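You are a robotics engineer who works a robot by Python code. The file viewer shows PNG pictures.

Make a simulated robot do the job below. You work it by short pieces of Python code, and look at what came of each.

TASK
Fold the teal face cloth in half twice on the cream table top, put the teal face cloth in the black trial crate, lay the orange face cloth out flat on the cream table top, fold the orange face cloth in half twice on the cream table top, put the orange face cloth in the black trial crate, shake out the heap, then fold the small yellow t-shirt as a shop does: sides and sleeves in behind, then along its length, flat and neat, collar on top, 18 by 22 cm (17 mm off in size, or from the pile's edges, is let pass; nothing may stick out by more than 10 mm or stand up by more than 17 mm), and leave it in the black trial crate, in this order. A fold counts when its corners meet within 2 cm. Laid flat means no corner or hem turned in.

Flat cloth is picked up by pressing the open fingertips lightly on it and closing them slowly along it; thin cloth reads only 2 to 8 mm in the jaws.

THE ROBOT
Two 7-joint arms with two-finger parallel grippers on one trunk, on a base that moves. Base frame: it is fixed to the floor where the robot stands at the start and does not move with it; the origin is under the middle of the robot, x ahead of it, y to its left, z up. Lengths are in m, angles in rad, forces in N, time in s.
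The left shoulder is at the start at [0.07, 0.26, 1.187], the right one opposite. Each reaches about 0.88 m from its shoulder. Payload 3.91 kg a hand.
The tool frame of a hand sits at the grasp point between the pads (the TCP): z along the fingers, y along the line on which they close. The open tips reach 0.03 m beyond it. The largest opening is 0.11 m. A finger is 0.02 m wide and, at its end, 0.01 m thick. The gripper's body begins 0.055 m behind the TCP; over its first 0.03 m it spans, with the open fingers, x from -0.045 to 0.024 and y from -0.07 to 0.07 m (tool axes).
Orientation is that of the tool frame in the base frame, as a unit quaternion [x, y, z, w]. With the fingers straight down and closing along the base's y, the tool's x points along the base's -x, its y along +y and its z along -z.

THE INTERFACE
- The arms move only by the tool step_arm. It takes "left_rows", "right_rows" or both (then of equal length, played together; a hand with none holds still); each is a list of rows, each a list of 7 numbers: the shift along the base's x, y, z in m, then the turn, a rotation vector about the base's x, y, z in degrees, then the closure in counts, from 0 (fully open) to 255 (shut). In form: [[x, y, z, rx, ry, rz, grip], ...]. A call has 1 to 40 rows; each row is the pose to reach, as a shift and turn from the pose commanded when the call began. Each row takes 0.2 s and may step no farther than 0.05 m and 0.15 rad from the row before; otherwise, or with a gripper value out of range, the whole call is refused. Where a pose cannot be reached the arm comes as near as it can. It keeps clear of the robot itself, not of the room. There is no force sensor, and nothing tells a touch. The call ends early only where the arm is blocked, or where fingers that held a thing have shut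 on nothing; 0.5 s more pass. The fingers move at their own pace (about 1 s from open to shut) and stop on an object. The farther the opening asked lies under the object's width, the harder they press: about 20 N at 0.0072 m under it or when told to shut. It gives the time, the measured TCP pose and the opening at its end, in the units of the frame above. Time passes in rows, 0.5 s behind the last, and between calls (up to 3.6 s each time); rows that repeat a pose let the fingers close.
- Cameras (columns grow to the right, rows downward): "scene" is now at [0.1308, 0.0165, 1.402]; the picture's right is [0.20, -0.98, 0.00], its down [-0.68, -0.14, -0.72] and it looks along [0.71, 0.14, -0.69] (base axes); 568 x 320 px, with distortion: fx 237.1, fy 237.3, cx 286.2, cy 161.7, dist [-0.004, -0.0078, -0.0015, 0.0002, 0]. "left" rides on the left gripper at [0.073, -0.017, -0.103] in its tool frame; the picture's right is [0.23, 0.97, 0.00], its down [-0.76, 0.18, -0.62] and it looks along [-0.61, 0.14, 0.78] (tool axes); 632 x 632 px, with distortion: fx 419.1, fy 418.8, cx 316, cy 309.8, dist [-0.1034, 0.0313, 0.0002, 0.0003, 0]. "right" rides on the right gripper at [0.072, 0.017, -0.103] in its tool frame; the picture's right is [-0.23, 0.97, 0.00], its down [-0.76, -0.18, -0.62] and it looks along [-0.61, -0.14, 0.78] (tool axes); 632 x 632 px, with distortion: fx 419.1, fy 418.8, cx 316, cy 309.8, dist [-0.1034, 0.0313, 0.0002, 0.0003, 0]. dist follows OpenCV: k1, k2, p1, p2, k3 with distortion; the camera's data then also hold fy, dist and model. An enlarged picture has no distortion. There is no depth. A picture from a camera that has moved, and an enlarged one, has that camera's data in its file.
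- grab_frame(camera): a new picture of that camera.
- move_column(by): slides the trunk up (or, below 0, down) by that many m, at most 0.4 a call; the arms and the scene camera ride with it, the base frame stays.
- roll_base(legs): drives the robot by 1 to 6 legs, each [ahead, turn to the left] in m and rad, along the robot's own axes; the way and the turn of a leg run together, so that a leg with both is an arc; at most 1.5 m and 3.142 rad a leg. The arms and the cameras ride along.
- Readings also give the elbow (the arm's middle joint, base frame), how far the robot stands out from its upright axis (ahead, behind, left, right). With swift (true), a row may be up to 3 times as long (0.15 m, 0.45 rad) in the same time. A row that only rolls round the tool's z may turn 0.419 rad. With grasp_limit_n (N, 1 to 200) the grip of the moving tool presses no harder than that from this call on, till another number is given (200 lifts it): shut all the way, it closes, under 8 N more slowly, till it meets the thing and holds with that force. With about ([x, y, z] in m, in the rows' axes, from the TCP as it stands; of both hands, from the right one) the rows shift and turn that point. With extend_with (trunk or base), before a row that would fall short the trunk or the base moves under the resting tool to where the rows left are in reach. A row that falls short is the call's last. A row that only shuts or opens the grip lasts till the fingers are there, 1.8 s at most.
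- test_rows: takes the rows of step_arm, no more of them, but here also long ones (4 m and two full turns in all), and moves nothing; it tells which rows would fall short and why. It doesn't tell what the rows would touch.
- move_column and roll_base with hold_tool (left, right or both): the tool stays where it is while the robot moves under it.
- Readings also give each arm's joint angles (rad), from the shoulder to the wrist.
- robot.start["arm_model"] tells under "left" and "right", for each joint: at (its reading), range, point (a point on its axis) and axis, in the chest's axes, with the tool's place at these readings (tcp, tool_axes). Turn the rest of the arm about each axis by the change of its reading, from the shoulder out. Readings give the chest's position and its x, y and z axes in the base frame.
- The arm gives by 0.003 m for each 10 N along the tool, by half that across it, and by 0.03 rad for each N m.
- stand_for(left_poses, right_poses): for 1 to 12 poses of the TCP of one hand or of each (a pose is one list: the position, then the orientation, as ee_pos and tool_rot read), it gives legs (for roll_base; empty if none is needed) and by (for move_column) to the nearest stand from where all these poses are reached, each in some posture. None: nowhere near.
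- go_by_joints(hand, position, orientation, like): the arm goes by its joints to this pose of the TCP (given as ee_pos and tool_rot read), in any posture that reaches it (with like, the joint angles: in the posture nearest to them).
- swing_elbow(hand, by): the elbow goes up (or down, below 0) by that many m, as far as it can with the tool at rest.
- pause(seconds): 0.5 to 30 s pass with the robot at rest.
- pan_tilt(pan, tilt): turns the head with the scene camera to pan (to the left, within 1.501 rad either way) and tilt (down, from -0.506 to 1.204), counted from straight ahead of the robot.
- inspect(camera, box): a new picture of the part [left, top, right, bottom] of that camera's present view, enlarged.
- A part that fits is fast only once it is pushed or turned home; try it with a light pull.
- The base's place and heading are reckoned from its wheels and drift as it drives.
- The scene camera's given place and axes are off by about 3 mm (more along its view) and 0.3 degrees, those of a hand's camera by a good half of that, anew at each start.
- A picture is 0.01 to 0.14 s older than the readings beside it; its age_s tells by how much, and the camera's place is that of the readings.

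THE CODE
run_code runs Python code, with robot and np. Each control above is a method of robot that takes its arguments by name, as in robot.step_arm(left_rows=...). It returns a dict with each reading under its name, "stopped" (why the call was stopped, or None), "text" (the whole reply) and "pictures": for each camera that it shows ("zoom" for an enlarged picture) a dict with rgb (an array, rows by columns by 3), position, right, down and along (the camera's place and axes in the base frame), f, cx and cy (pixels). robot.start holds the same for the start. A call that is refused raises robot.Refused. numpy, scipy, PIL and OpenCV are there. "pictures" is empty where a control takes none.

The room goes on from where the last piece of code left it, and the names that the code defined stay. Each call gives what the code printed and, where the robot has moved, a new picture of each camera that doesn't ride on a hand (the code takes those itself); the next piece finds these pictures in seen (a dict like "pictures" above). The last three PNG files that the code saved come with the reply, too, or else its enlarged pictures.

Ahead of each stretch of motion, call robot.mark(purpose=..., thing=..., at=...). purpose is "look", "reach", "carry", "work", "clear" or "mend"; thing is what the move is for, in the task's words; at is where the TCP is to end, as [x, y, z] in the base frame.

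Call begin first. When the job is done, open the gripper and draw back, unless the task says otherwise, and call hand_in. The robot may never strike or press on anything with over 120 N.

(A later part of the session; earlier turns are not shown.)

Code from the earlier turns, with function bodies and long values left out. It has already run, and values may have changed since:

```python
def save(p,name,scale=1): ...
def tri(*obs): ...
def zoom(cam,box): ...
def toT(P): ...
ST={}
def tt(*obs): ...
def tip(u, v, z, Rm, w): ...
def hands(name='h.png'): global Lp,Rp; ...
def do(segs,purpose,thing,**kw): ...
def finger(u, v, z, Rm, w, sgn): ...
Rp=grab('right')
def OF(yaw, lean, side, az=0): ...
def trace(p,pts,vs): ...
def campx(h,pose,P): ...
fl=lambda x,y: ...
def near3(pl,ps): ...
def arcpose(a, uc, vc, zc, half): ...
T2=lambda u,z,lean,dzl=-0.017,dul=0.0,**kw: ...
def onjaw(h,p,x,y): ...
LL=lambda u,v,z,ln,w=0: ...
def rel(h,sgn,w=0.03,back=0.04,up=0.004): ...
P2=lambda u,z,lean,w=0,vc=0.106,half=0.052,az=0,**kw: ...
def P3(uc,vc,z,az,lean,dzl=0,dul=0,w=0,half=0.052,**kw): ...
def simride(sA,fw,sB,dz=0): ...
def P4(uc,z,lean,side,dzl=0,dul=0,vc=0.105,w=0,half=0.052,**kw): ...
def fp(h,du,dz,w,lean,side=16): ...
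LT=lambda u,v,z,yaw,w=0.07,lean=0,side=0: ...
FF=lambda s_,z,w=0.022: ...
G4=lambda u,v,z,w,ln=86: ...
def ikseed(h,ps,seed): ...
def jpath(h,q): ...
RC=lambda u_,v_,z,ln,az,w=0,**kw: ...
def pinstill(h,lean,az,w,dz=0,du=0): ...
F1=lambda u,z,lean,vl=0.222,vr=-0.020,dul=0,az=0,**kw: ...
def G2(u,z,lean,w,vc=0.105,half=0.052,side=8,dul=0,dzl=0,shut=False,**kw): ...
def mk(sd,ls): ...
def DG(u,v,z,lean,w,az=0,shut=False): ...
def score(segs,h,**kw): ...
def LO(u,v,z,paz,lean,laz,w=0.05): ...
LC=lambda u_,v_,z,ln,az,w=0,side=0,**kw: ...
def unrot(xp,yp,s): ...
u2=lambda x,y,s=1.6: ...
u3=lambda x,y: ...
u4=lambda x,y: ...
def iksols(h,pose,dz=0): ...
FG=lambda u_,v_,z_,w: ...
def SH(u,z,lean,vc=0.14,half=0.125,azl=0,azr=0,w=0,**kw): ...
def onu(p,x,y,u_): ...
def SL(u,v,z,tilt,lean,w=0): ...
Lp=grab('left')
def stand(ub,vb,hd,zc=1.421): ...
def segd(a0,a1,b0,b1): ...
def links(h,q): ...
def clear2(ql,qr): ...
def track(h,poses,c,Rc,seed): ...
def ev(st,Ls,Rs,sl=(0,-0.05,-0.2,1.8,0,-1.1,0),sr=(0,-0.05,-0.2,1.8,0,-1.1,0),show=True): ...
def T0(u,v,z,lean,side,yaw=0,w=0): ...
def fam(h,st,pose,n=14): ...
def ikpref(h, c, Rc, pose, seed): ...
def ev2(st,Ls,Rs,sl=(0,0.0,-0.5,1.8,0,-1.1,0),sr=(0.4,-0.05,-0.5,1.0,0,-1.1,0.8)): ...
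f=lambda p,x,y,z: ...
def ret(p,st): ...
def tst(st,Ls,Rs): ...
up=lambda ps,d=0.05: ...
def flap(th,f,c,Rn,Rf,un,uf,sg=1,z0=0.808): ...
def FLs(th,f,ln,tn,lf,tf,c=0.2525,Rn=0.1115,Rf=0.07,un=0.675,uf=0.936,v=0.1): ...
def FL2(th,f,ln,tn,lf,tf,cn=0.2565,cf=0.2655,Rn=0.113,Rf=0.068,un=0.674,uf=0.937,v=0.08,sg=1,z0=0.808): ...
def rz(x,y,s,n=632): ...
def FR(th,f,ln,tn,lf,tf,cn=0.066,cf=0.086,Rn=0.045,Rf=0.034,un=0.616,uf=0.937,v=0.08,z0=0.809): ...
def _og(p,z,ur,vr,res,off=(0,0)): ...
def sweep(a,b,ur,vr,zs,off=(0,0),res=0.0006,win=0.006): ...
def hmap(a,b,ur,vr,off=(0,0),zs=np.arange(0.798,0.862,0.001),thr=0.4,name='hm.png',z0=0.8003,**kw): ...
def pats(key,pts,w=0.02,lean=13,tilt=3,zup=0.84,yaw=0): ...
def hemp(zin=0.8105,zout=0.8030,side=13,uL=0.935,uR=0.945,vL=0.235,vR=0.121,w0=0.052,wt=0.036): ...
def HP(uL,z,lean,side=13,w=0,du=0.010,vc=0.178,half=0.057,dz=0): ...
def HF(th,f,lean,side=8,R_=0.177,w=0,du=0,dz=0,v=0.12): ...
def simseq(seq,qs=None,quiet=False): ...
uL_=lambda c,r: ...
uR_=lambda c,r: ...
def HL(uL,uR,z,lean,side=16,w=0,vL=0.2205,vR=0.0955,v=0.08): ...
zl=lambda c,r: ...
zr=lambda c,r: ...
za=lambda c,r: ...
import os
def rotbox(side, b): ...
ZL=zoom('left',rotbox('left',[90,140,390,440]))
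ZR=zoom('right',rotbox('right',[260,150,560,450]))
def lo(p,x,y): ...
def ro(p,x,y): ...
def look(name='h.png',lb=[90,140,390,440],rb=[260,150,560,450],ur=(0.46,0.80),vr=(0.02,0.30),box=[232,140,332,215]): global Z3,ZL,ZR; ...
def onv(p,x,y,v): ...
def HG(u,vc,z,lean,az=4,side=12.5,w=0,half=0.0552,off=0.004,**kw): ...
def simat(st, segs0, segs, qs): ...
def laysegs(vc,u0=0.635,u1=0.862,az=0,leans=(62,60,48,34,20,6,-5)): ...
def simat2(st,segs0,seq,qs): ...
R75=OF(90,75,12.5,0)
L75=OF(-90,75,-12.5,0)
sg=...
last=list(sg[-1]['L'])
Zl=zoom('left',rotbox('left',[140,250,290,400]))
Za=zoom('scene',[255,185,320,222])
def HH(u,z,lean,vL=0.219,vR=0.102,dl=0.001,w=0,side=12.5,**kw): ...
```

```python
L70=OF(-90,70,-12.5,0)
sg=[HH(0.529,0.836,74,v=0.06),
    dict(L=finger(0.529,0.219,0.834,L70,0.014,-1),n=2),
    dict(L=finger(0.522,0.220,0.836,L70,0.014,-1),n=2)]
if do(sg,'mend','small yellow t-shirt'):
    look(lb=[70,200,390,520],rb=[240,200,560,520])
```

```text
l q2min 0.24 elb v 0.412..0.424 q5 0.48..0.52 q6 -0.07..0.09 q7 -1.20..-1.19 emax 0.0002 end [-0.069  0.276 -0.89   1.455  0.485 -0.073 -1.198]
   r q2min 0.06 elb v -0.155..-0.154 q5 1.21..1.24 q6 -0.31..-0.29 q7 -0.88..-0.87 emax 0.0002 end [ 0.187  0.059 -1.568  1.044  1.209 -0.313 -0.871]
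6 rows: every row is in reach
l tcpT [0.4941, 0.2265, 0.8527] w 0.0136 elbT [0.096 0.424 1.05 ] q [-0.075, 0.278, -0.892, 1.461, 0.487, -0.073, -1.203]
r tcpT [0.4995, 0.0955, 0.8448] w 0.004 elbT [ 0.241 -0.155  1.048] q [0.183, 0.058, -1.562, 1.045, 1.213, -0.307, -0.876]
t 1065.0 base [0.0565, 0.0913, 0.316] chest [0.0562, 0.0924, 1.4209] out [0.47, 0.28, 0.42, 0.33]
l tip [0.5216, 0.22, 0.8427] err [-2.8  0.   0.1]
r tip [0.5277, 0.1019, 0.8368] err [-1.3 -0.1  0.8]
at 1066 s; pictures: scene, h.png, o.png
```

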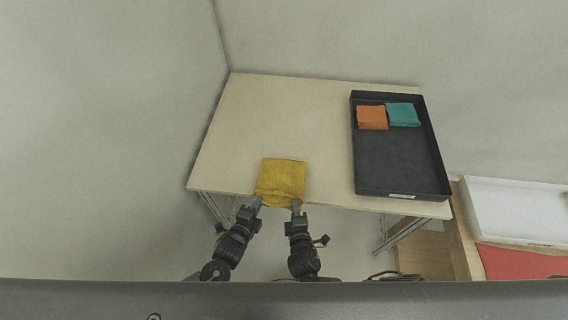

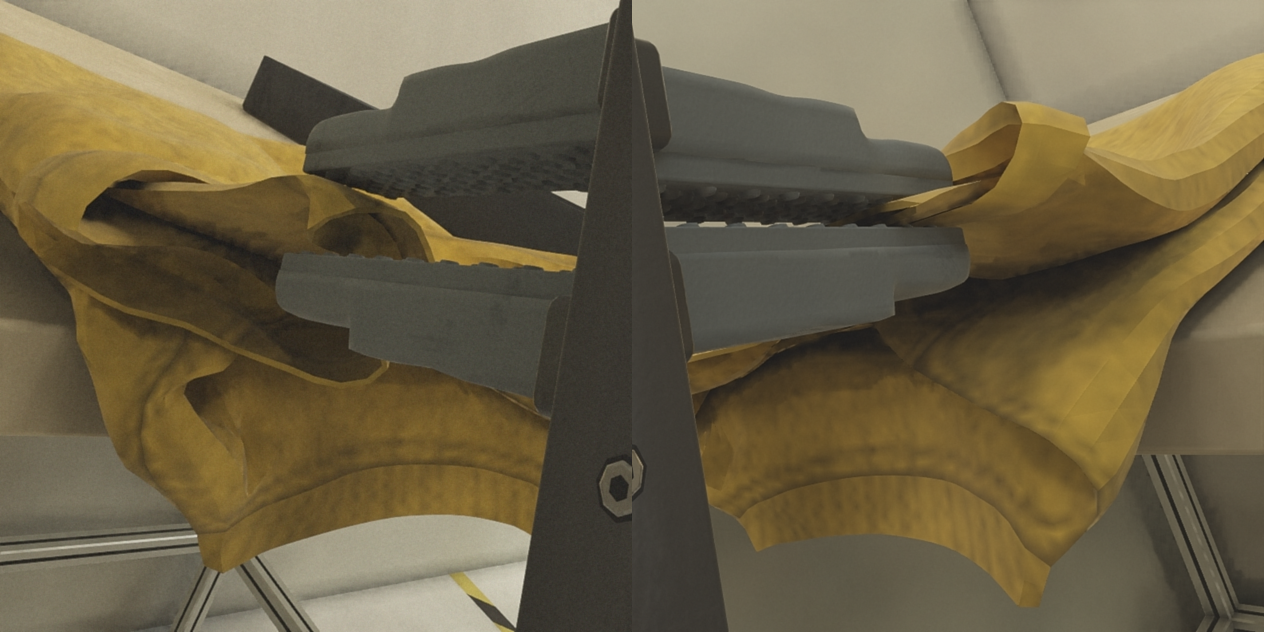

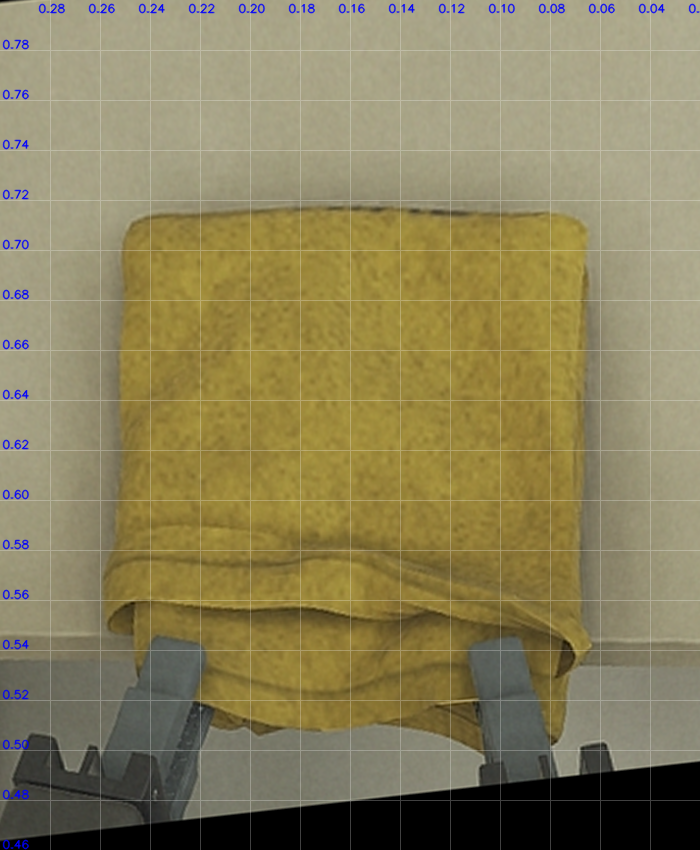

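```python
Za=zoom('scene',[255,185,320,222]);save(Za,'za.png',2)
for nm,(x,y) in dict(seam=(388,362),low=(345,386),mid=(250,352),mid2=(170,320),shcorner=(190,390),shl=(130,470),backcorner=(312,230)).items():
    print(nm,[onv(*lo(ZL,x,y),v).round(3).tolist() for v in (0.24,0.23,0.22,0.21,0.20,0.19)])
print('L collar tip',tt(lo(ZL,222,570),ro(ZR,127,550)))
```

```text
seam [[0.48, 0.24, 0.834], [0.489, 0.23, 0.83], [0.498, 0.22, 0.826], [0.507, 0.21, 0.822], [0.515, 0.2, 0.818], [0.524, 0.19, 0.814]]
low [[0.486, 0.24, 0.827], [0.495, 0.23, 0.822], [0.505, 0.22, 0.817], [0.514, 0.21, 0.813], [0.524, 0.2, 0.808], [0.533, 0.19, 0.803]]
mid [[0.508, 0.24, 0.82], [0.521, 0.23, 0.814], [0.533, 0.22, 0.809], [0.546, 0.21, 0.803], [0.558, 0.2, 0.797], [0.57, 0.19, 0.792]]
mid2 [[0.533, 0.24, 0.813], [0.549, 0.23, 0.807], [0.564, 0.22, 0.8], [0.58, 0.21, 0.793], [0.595, 0.2, 0.787], [0.611, 0.19, 0.78]]
shcorner [[0.519, 0.24, 0.807], [0.533, 0.23, 0.8], [0.546, 0.22, 0.792], [0.56, 0.21, 0.785], [0.574, 0.2, 0.777], [0.587, 0.19, 0.77]]
shl [[0.525, 0.24, 0.787], [0.54, 0.23, 0.777], [0.554, 0.22, 0.767], [0.569, 0.21, 0.757], [0.583, 0.2, 0.747], [0.598, 0.19, 0.737]]
backcorner [[0.507, 0.24, 0.843], [0.519, 0.23, 0.84], [0.531, 0.22, 0.837], [0.544, 0.21, 0.835], [0.556, 0.2, 0.832], [0.568, 0.19, 0.829]]
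L collar tip (array([0.529, 0.205, 0.759]), array([0., 0.]))
at 1066 s; pictures: za.png
```

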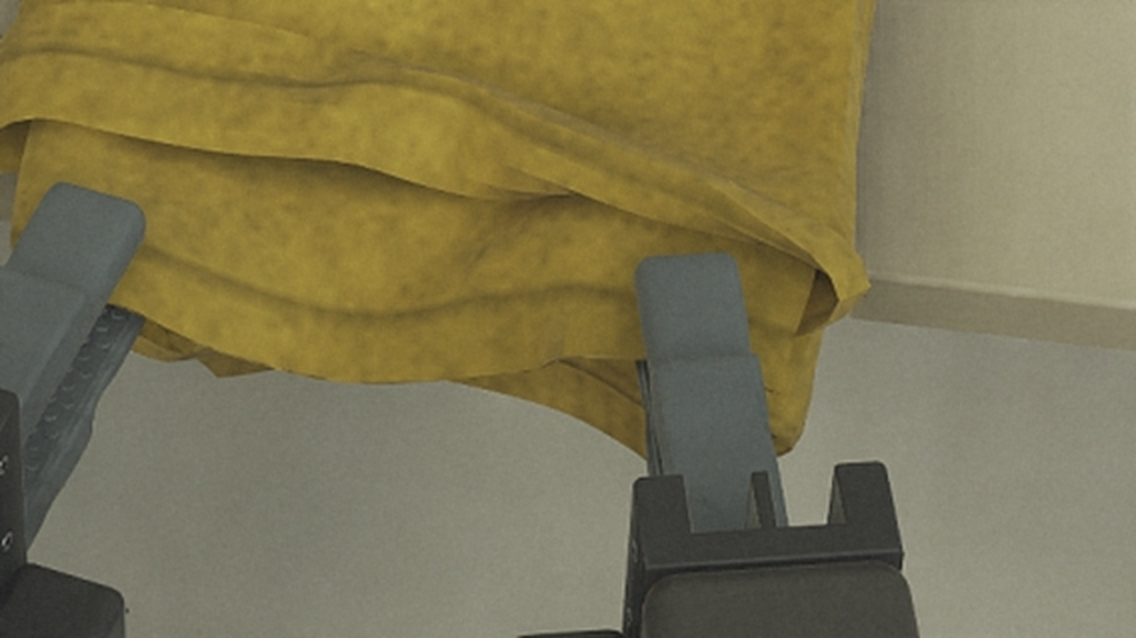

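```python
sg=[dict(L=finger(0.526,0.219,0.833,L70,0.005,-1),n=2)]
last=list(sg[-1]['L']);last[2]=0
sg.append(dict(L=last,n=1))
if do(sg,'mend','small yellow t-shirt'):
    print(ST['left_gripper_width'])
    look(lb=[70,200,390,520],rb=[240,200,560,520])
    Za=zoom('scene',[255,185,320,222]);save(Za,'za.png',2)
```

```text
l q2min 0.26 elb v 0.419..0.422 q5 0.48..0.48 q6 -0.06..-0.05 q7 -1.19..-1.19 emax 0.0001 end [-0.06   0.262 -0.889  1.416  0.481 -0.052 -1.189]
3 rows: every row is in reach
l tcpT [0.4972, 0.2254, 0.8454] w 0.0031 elbT [0.1   0.421 1.049] q [-0.065, 0.265, -0.89, 1.421, 0.483, -0.051, -1.194]
r tcpT [0.4996, 0.0953, 0.8447] w 0.004 elbT [ 0.241 -0.155  1.048] q [0.183, 0.058, -1.562, 1.045, 1.213, -0.307, -0.876]
t 1066.9 base [0.0565, 0.0913, 0.316] chest [0.0564, 0.0923, 1.4209] out [0.47, 0.28, 0.42, 0.33]
l tip [0.5247, 0.2189, 0.8354] err [-2.2 -0.1  0.1]
0.0031
at 1067 s; pictures: scene, h.png, o.png, za.png
```

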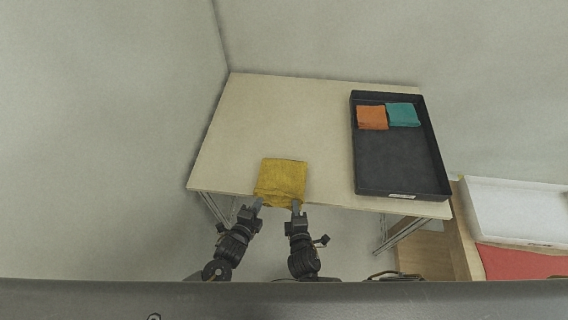

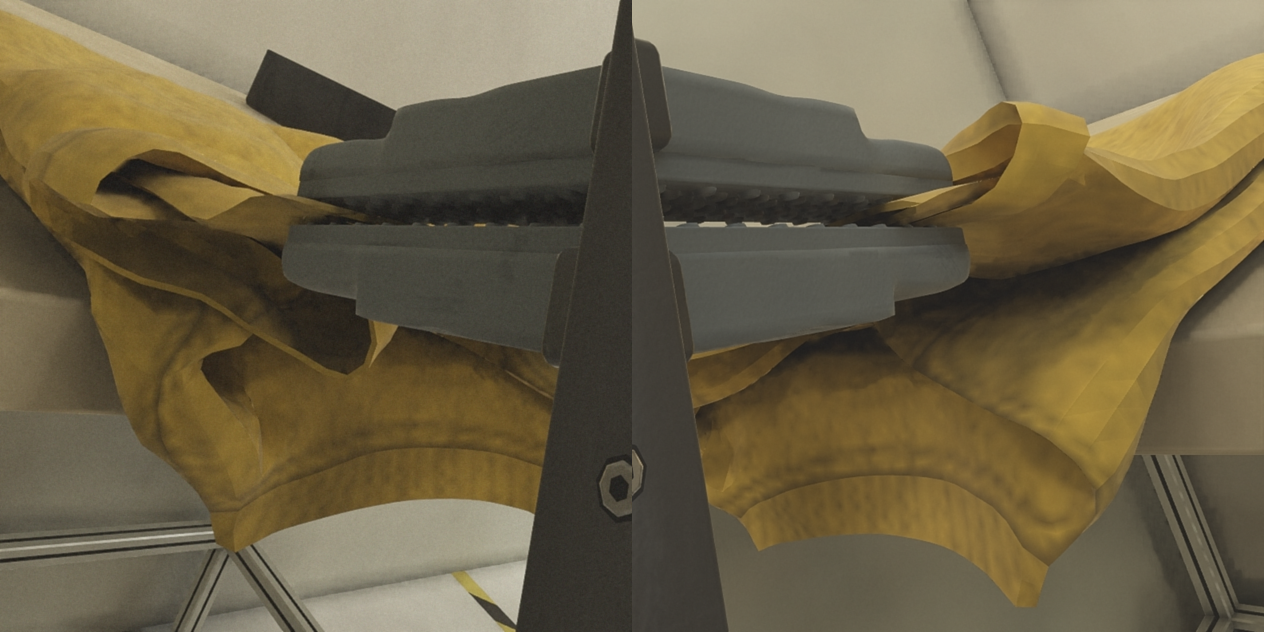

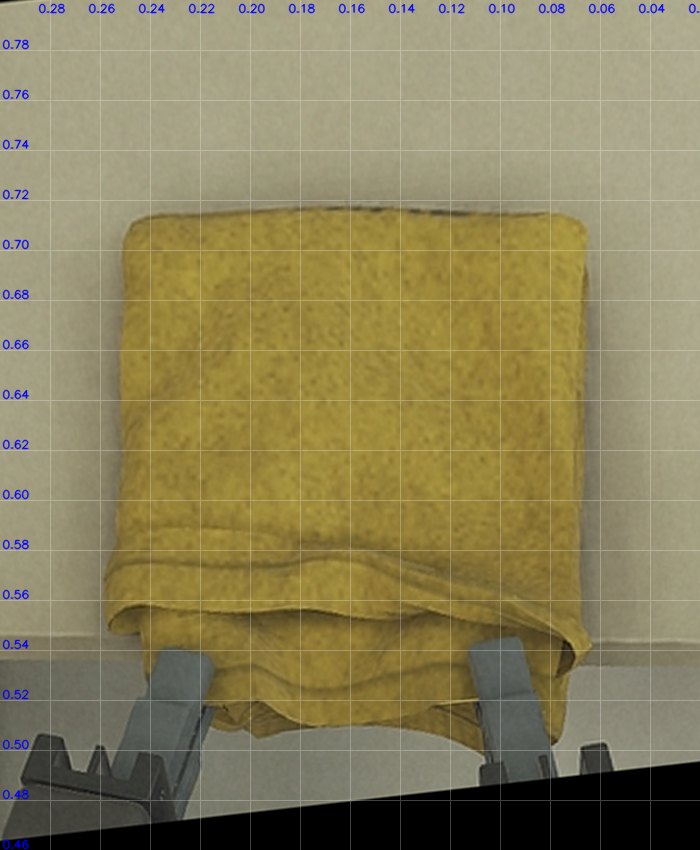

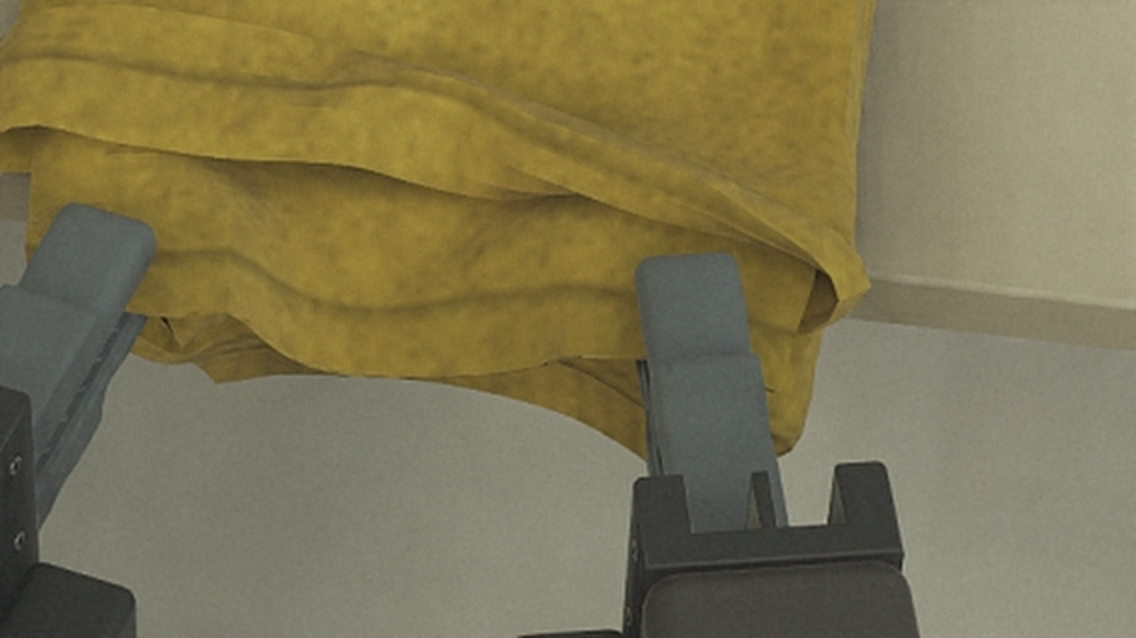

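```python
kw=dict(dl=-0.001,vL=0.218,vR=0.100)
up=[HH(0.56,0.895,68,v=0.12,**kw),HH(0.62,0.943,60,v=0.12,**kw),HH(0.68,0.962,55,v=0.12,**kw),HH(0.715,0.955,55,v=0.08,**kw)]
if do(up,'mend','small yellow t-shirt'):
    hands('_h.png');os.remove('_h.png');save(np.hstack([np.rot90(Lp['rgb'],1),np.rot90(Rp['rgb'],-1)]),'h.png')
    Za=zoom('scene',[232,120,332,215]);save(Za,'za.png',2)
```

```text
l q2min 0.20 elb v 0.418..0.441 q5 -0.04..0.47 q6 -0.79..-0.14 q7 -1.22..-0.94 emax 0.0003 end [ 0.38   0.198 -0.697  1.481 -0.035 -0.728 -0.943]
   r q2min 0.11 elb v -0.215..-0.173 q5 0.44..1.20 q6 -0.98..-0.40 q7 -1.09..-0.78 emax 0.0001 end [ 0.517  0.222 -1.135  1.473  0.442 -0.916 -0.775]
13 rows: every row is in reach
l tcpT [0.6886, 0.2238, 0.9716] w 0.0031 elbT [0.266 0.417 1.08 ] q [0.374, 0.195, -0.693, 1.489, -0.031, -0.735, -0.949]
r tcpT [0.6889, 0.0931, 0.9725] w 0.004 elbT [ 0.373 -0.204  1.1  ] q [0.511, 0.222, -1.138, 1.484, 0.463, -0.92, -0.791]
t 1070.1 base [0.0565, 0.0913, 0.316] chest [0.0567, 0.0923, 1.4205] out [0.66, 0.28, 0.39, 0.39]
l tip [0.7125, 0.2173, 0.9547] err [-1.5 -0.7 -0.3]
r tip [0.713, 0.0995, 0.9558] err [-2.  -0.5  0.8]
at 1071 s; pictures: scene, h.png, za.png
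```

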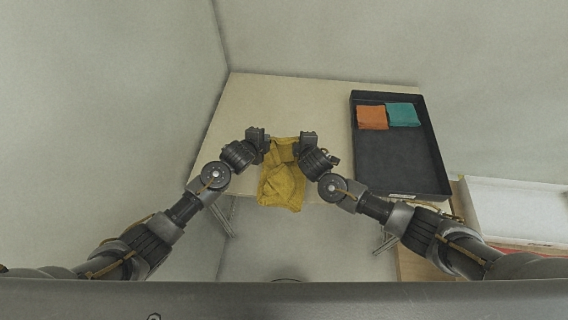

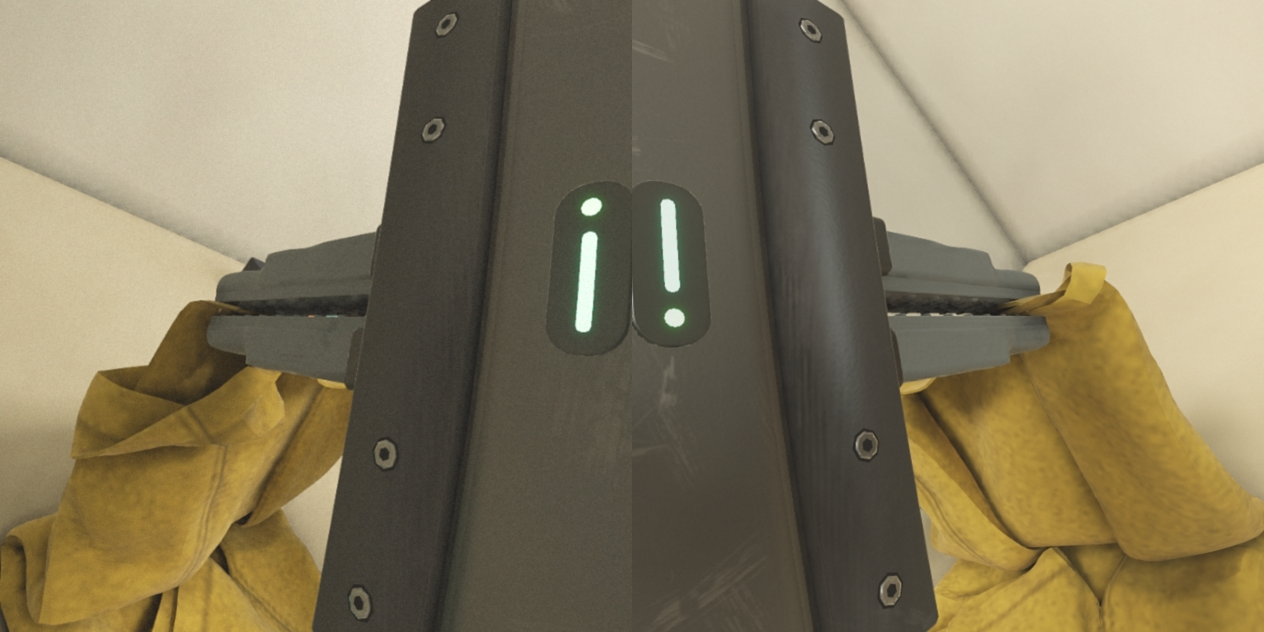

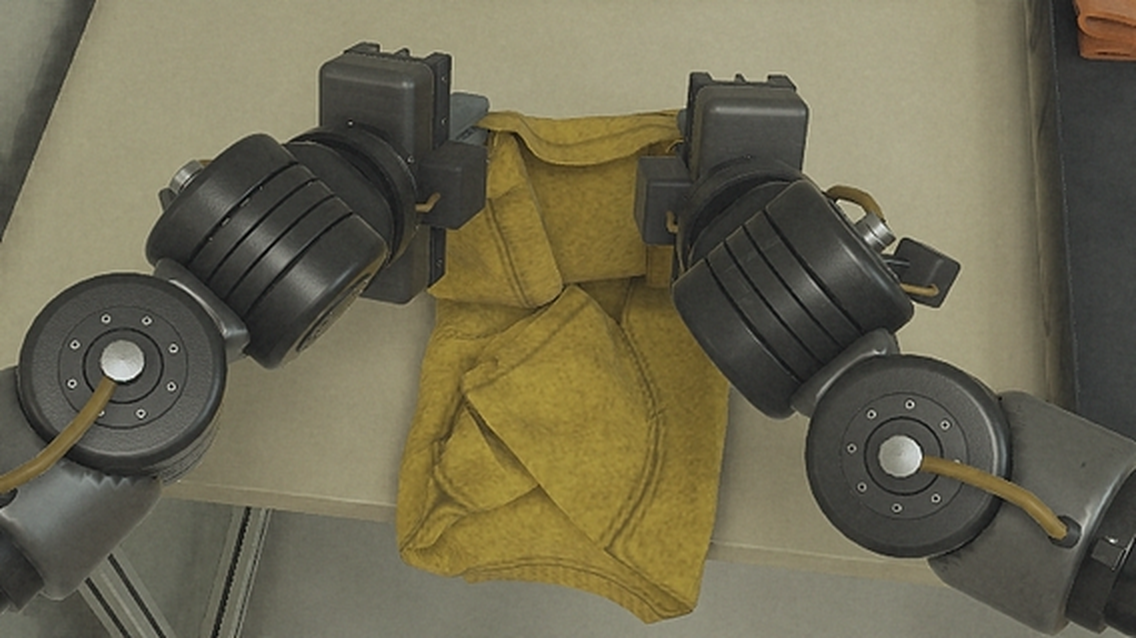

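```python
Zl=zoom('left',rotbox('left',[0,280,350,630]));save(np.rot90(Zl['rgb'],1),'zl.png',1.5)
Zb=zoom('scene',[252,125,302,175]);save(Zb,'zb.png',2)
print('seam top',tt(lo(Lp,270,402),(Za,520/2,180/2)))
print('bag corner',tt(lo(Lp,45,622),(Za,430/2,292/2)))
print('seam bottom',tt(lo(Lp,165,590),(Za,545/2,305/2)))
```

```text
seam top (array([0.695, 0.191, 0.927]), array([0.003, 0.003]))
bag corner (array([0.676, 0.245, 0.83 ]), array([0., 0.]))
seam bottom (array([0.684, 0.179, 0.81 ]), array([0.002, 0.002]))
at 1071 s; pictures: zl.png, zb.png
```

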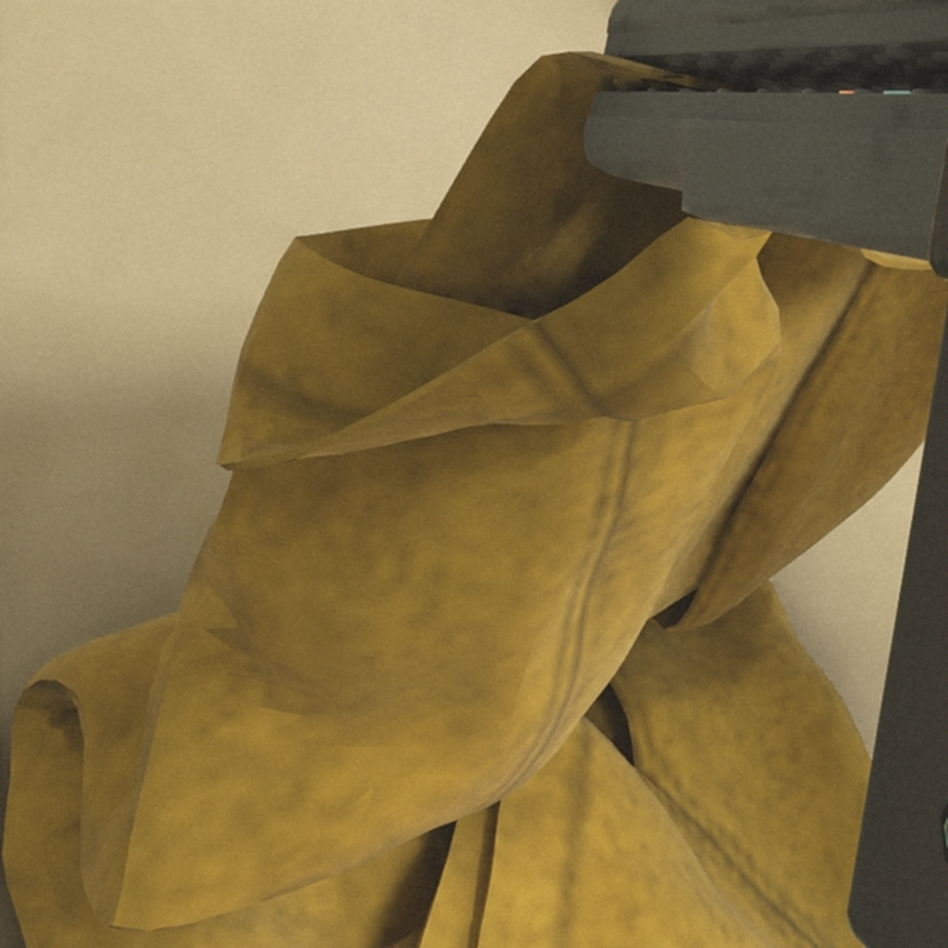

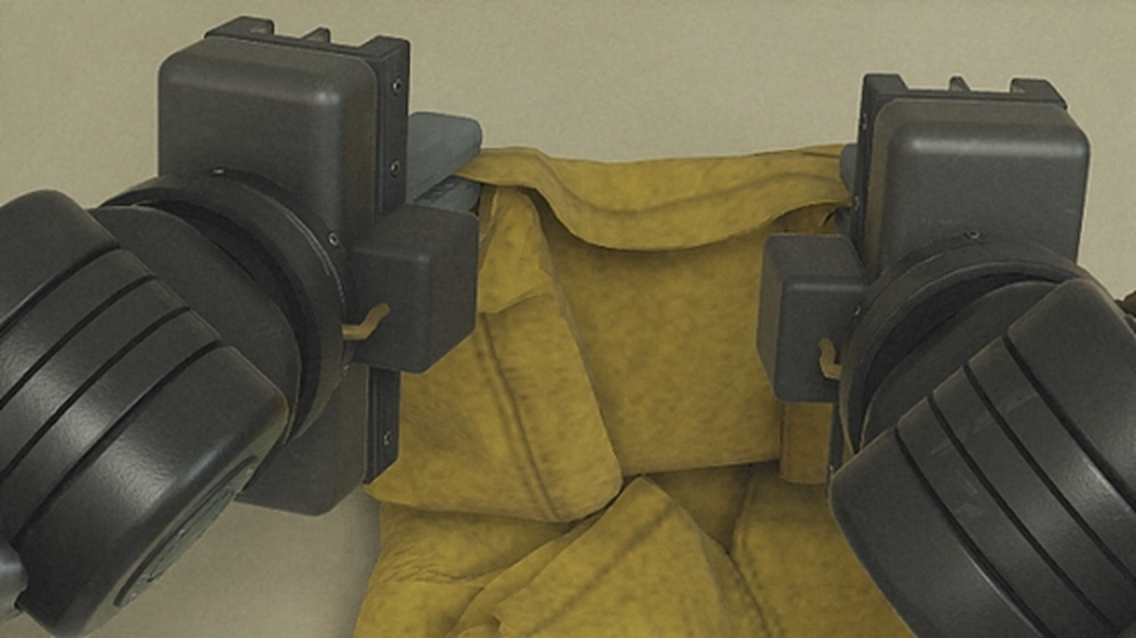

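```python
up=[HH(0.735,0.985,55,v=0.08,**kw),HH(0.775,0.985,55,v=0.08,**kw)]
if do(up,'mend','small yellow t-shirt'):
    hands('_h.png');os.remove('_h.png');save(np.hstack([np.rot90(Lp['rgb'],1),np.rot90(Rp['rgb'],-1)]),'h.png')
    Za=zoom('scene',[232,110,332,215]);save(Za,'za.png',2)
```

```text
l q2min 0.13 elb v 0.401..0.417 q5 -0.14..-0.06 q6 -0.79..-0.72 q7 -0.94..-0.91 emax 0.0002 end [ 0.523  0.134 -0.636  1.324 -0.143 -0.72  -0.914]
   r q2min 0.18 elb v -0.204..-0.187 q5 0.23..0.42 q6 -0.97..-0.89 q7 -0.78..-0.73 emax 0.0003 end [ 0.596  0.177 -0.981  1.364  0.232 -0.892 -0.729]
6 rows: every row is in reach
l tcpT [0.7478, 0.2242, 1.002] w 0.0031 elbT [0.318 0.402 1.105] q [0.518, 0.136, -0.641, 1.335, -0.14, -0.728, -0.909]
r tcpT [0.7495, 0.0928, 1.0025] w 0.004 elbT [ 0.401 -0.188  1.118] q [0.593, 0.18, -0.984, 1.372, 0.244, -0.895, -0.735]
t 1073.1 base [0.0565, 0.0913, 0.316] chest [0.0564, 0.0923, 1.4205] out [0.72, 0.28, 0.37, 0.38]
l tip [0.7717, 0.2178, 0.9851] err [-2.3 -0.2  0.1]
r tip [0.7736, 0.0993, 0.9858] err [-1.4 -0.7  0.8]
at 1074 s; pictures: scene, h.png, za.png
```

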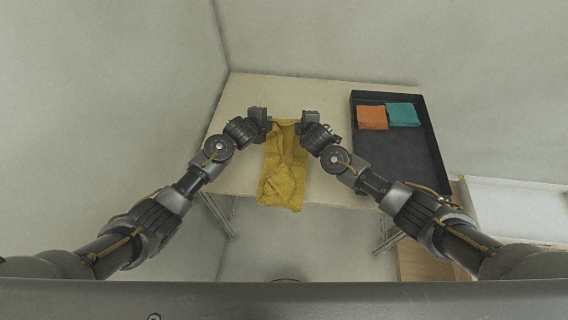

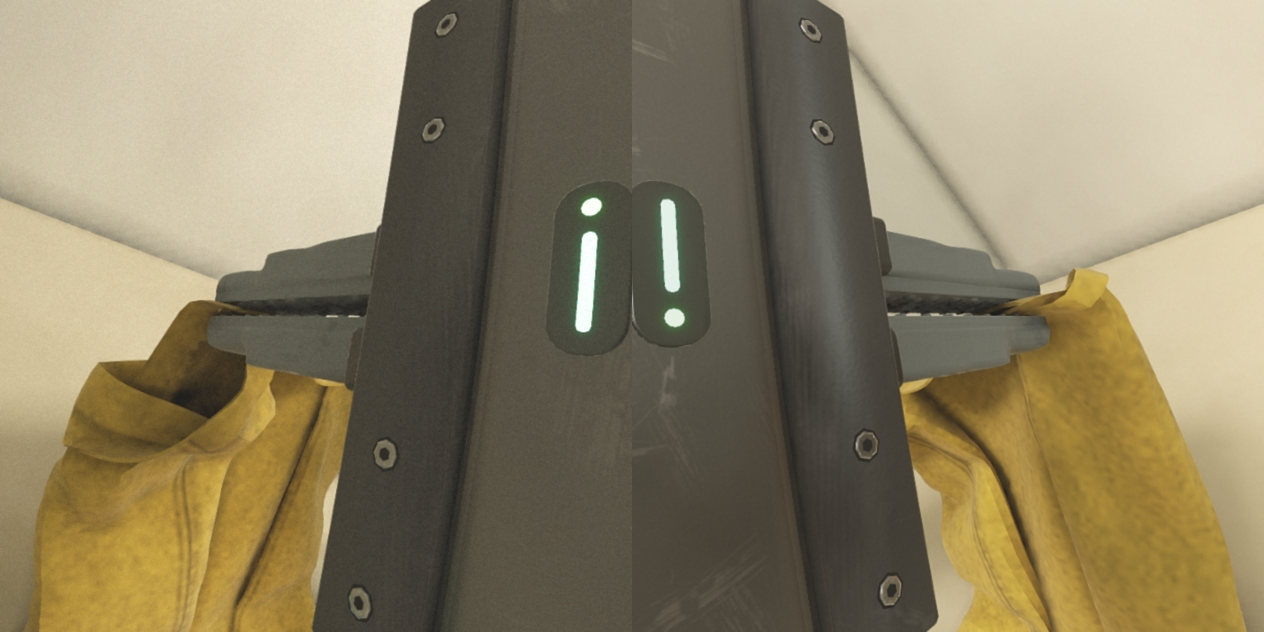

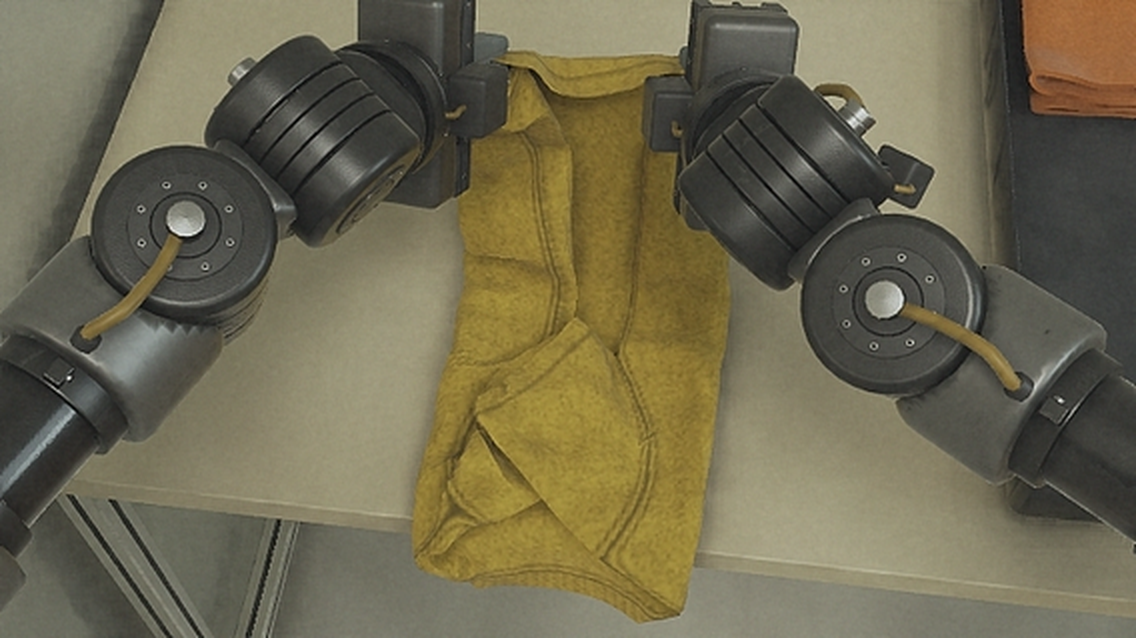

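```python
kw=dict(dl=-0.001,vL=0.216,vR=0.098)
dn=[HH(0.71,0.986,55,v=0.1,**kw),HH(0.655,0.971,57,v=0.1,**kw),HH(0.606,0.936,61,v=0.1,**kw),HH(0.574,0.89,66,v=0.1,**kw),HH(0.562,0.862,69,v=0.08,**kw)]
if do(dn,'work','small yellow t-shirt'):
    look(lb=[20,220,390,590],rb=[240,220,610,590])
```

```text
l q2min 0.15 elb v 0.407..0.443 q5 -0.13..0.46 q6 -0.83..-0.18 q7 -1.19..-0.91 emax 0.0000 end [ 0.008  0.271 -0.895  1.48   0.455 -0.18  -1.18 ]
   r q2min 0.15 elb v -0.220..-0.185 q5 0.28..1.15 q6 -1.01..-0.51 q7 -1.07..-0.75 emax 0.0001 end [ 0.286  0.149 -1.58   1.267  1.152 -0.514 -0.926]
16 rows: every row is in reach
l tcpT [0.5309, 0.2221, 0.8725] w 0.0031 elbT [0.126 0.427 1.05 ] q [0.007, 0.278, -0.908, 1.485, 0.466, -0.183, -1.18]
r tcpT [0.5323, 0.0911, 0.8732] w 0.004 elbT [ 0.277 -0.186  1.056] q [0.272, 0.15, -1.562, 1.279, 1.148, -0.508, -0.948]
t 1077.3 base [0.0565, 0.0913, 0.316] chest [0.0562, 0.0923, 1.4208] out [0.5, 0.28, 0.42, 0.35]
l tip [0.5582, 0.2156, 0.862] err [-2.8 -0.4 -0. ]
r tip [0.5596, 0.0975, 0.8626] err [-2.4 -0.5  0.6]
at 1077 s; pictures: scene, h.png, o.png
```

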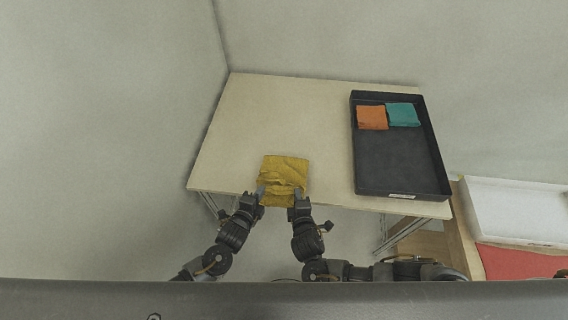

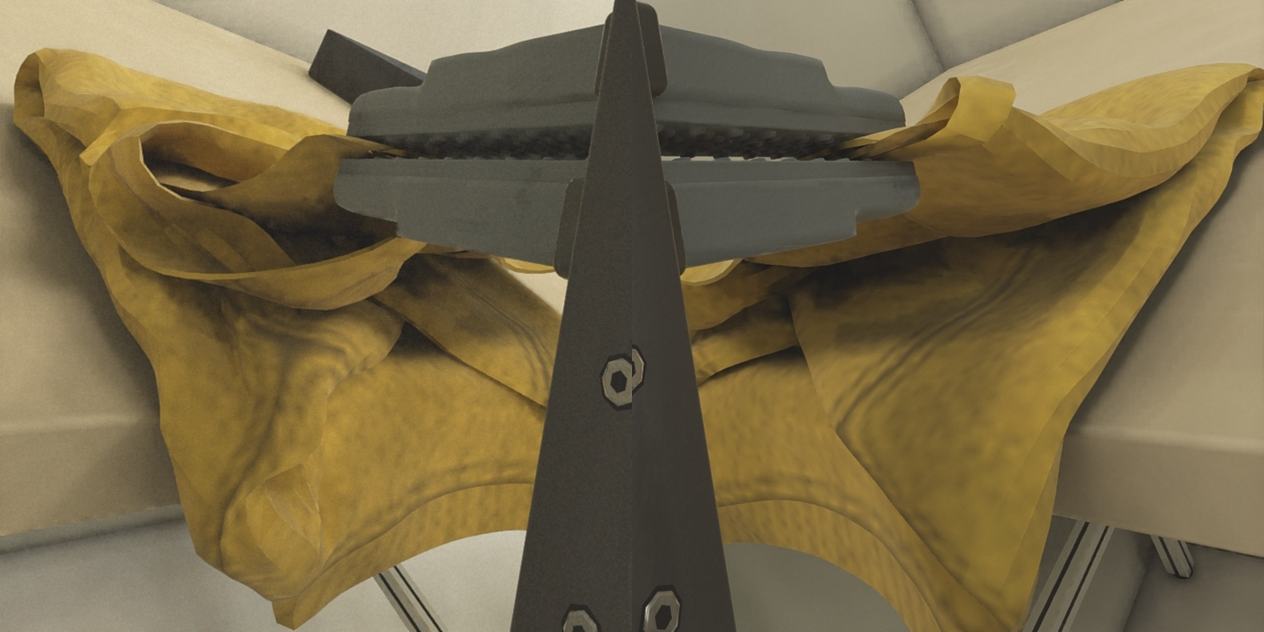

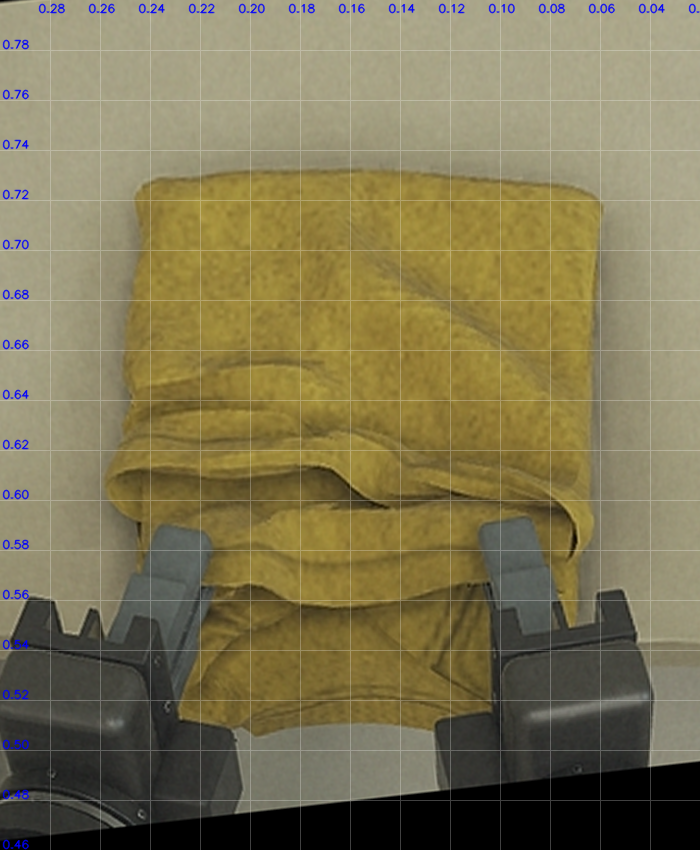

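```python
dn=[HH(0.554,0.838,70,v=0.06,**kw),HH(0.552,0.824,70,v=0.05,**kw)]
if do(dn,'work','small yellow t-shirt'):
    look(lb=[0,170,390,560],rb=[240,170,630,560])
```

```text
l q2min 0.23 elb v 0.411..0.424 q5 0.47..0.48 q6 -0.15..-0.03 q7 -1.17..-1.14 emax 0.0003 end [ 0.009  0.232 -0.911  1.309  0.477 -0.03  -1.14 ]
   r q2min 0.09 elb v -0.181..-0.163 q5 1.11..1.14 q6 -0.48..-0.39 q7 -0.91..-0.81 emax 0.0003 end [ 0.238  0.085 -1.558  1.055  1.112 -0.392 -0.808]
5 rows: every row is in reach
l tcpT [0.5218, 0.2217, 0.8344] w 0.0031 elbT [0.126 0.411 1.048] q [0.005, 0.234, -0.913, 1.314, 0.478, -0.031, -1.148]
r tcpT [0.5227, 0.0907, 0.834] w 0.004 elbT [ 0.263 -0.162  1.052] q [0.239, 0.086, -1.573, 1.051, 1.124, -0.398, -0.803]
t 1078.8 base [0.0565, 0.0913, 0.316] chest [0.0565, 0.0922, 1.4212] out [0.5, 0.28, 0.41, 0.33]
l tip [0.5493, 0.2153, 0.8244] err [-1.7 -0.7  0.4]
r tip [0.5503, 0.0971, 0.824] err [-1.7 -0.9  0. ]
at 1079 s; pictures: scene, h.png, o.png
```

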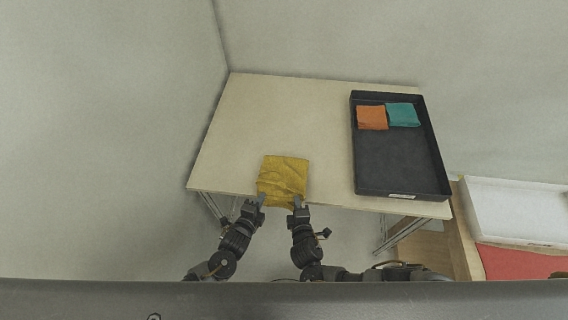

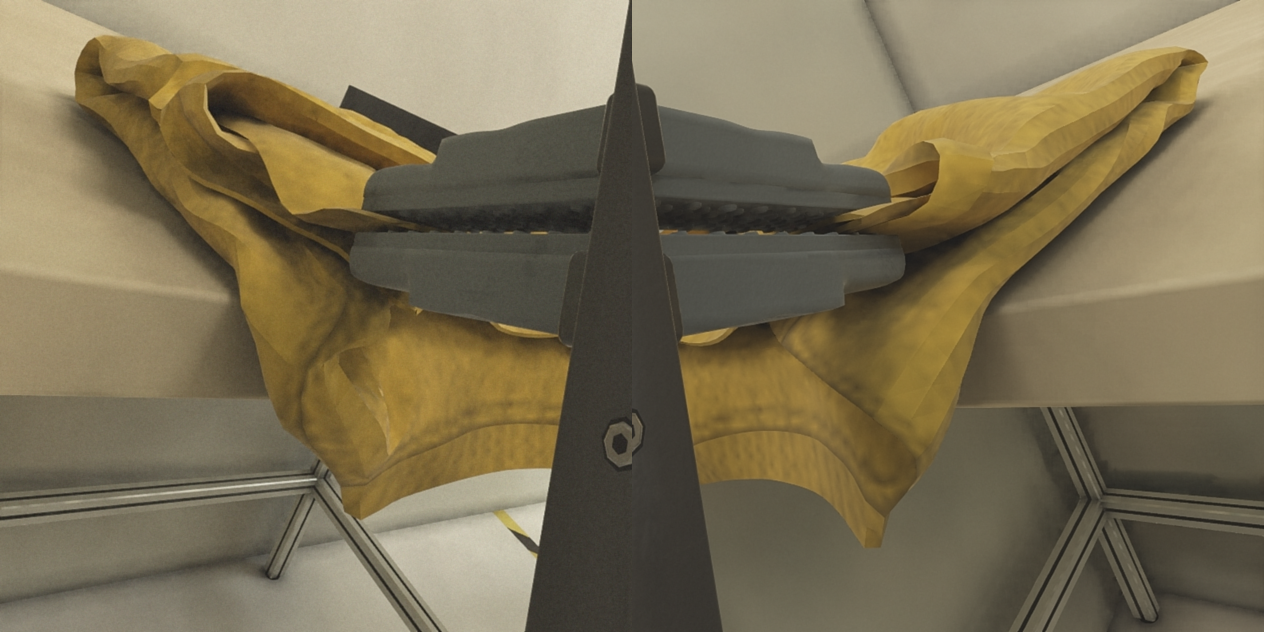

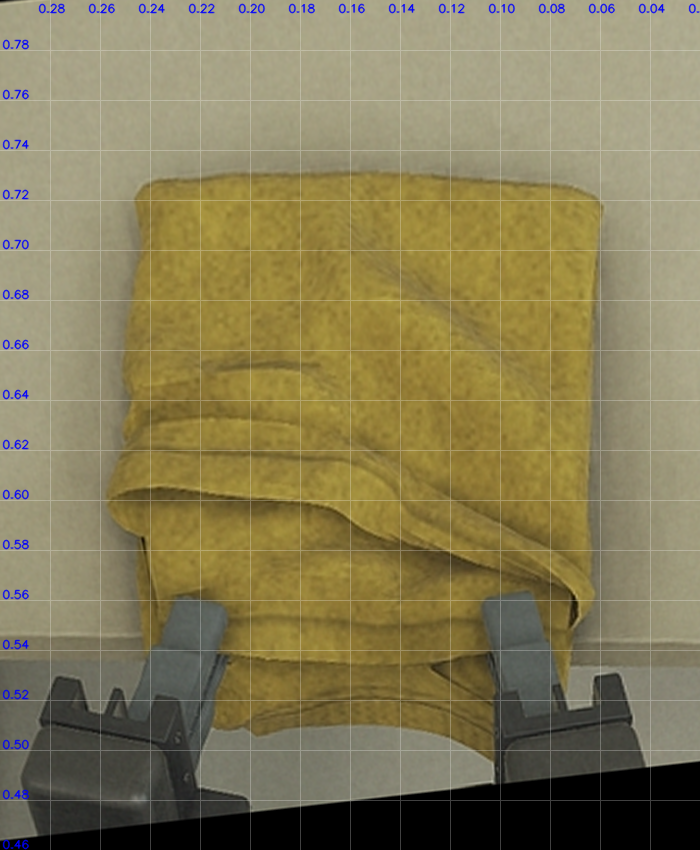

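```python
Zl=zoom('left',rotbox('left',[50,180,260,390]));save(np.rot90(Zl['rgb'],1),'zl.png',1.5)
Za=zoom('scene',[245,160,295,205]);save(Za,'za.png',2)
```

```text
at 1079 s; pictures: zl.png, za.png
```

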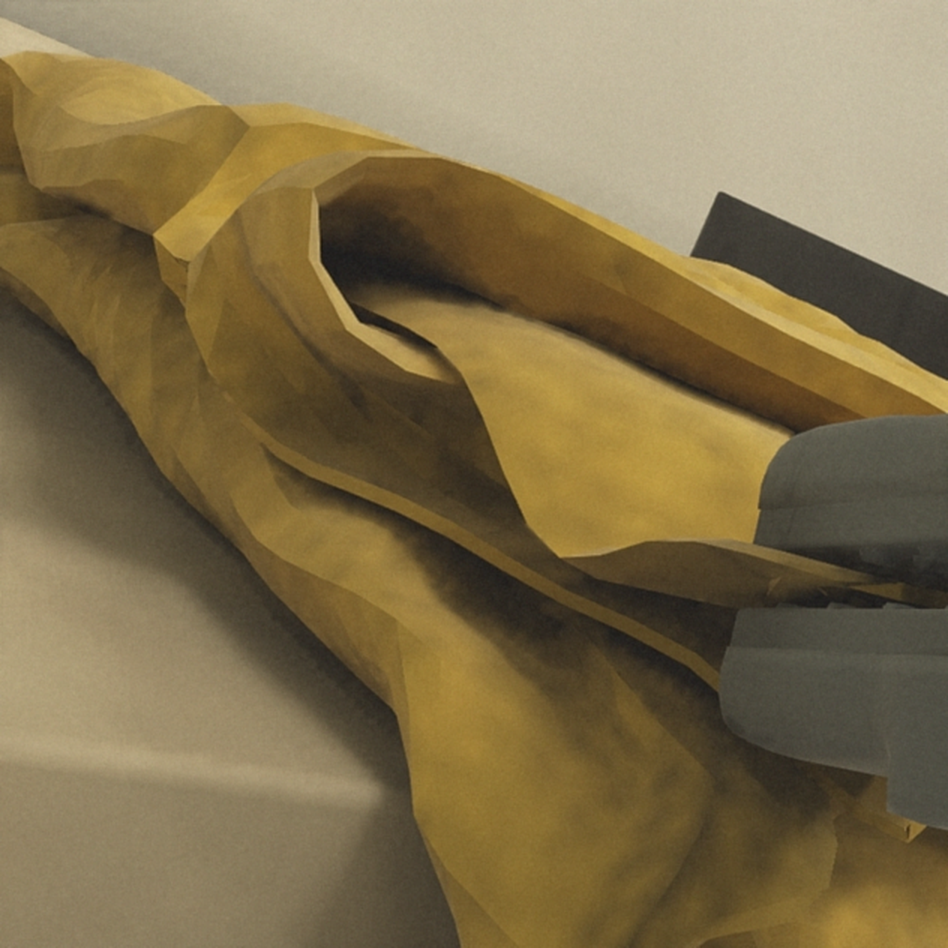

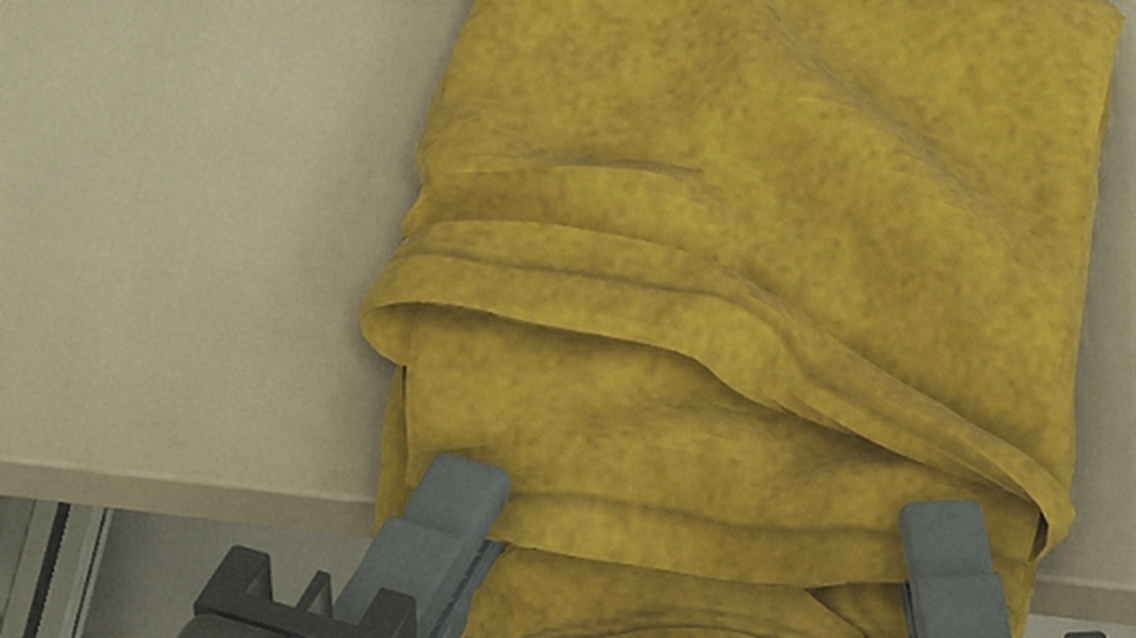

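```python
def oncurve(obs,pic,poly,sc=2):
    P=np.array(poly,float)/sc;best=None
    for a,b in zip(P[:-1],P[1:]):
        for t in np.linspace(0,1,20):
            q=a+(b-a)*t;X,e=tri(obs,(pic,*q))
            if best is None or max(e)<best[0]: best=(max(e),toT(X))
    return best[1].round(4),round(float(best[0]),4)
poly=[(405,366),(370,345),(362,318),(385,304),(420,301),(500,314),(600,335),(690,355),(730,385),(800,415)]
for x,y in [(355,322),(318,260),(318,195),(380,158),(440,165),(560,205),(700,275),(830,350)]:
    print((x,y),oncurve(lo(Zl,x/1.5,y/1.5),Za,poly))
poly2=[(405,366),(408,420),(412,470)]
for x,y in [(440,348),(480,410),(530,525)]: print('back edge',oncurve(lo(Zl,x/1.5,y/1.5),Za,poly2))
print('pleat',tt(lo(Zl,155/1.5,237/1.5),(Za,403/2,232/2)))
```

```text
(355, 322) (array([0.599, 0.242, 0.826]), 0.0)
(318, 260) (array([0.593, 0.25 , 0.831]), 0.0)
(318, 195) (array([0.588, 0.253, 0.836]), 0.001)
(380, 158) (array([0.585, 0.251, 0.841]), 0.0005)
(440, 165) (array([0.589, 0.245, 0.843]), 0.0)
(560, 205) (array([0.574, 0.242, 0.844]), 0.0001)
(700, 275) (array([0.59 , 0.218, 0.843]), 0.0001)
(830, 350) (array([0.588, 0.201, 0.841]), 0.0002)
back edge (array([0.58 , 0.242, 0.828]), 0.0019)
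back edge (array([0.577, 0.24 , 0.825]), 0.0001)
back edge (array([0.566, 0.238, 0.819]), 0.0001)
pleat (array([0.622, 0.25 , 0.823]), array([0.002, 0.002]))
at 1079 s; pictures: none, as the robot has not moved
```

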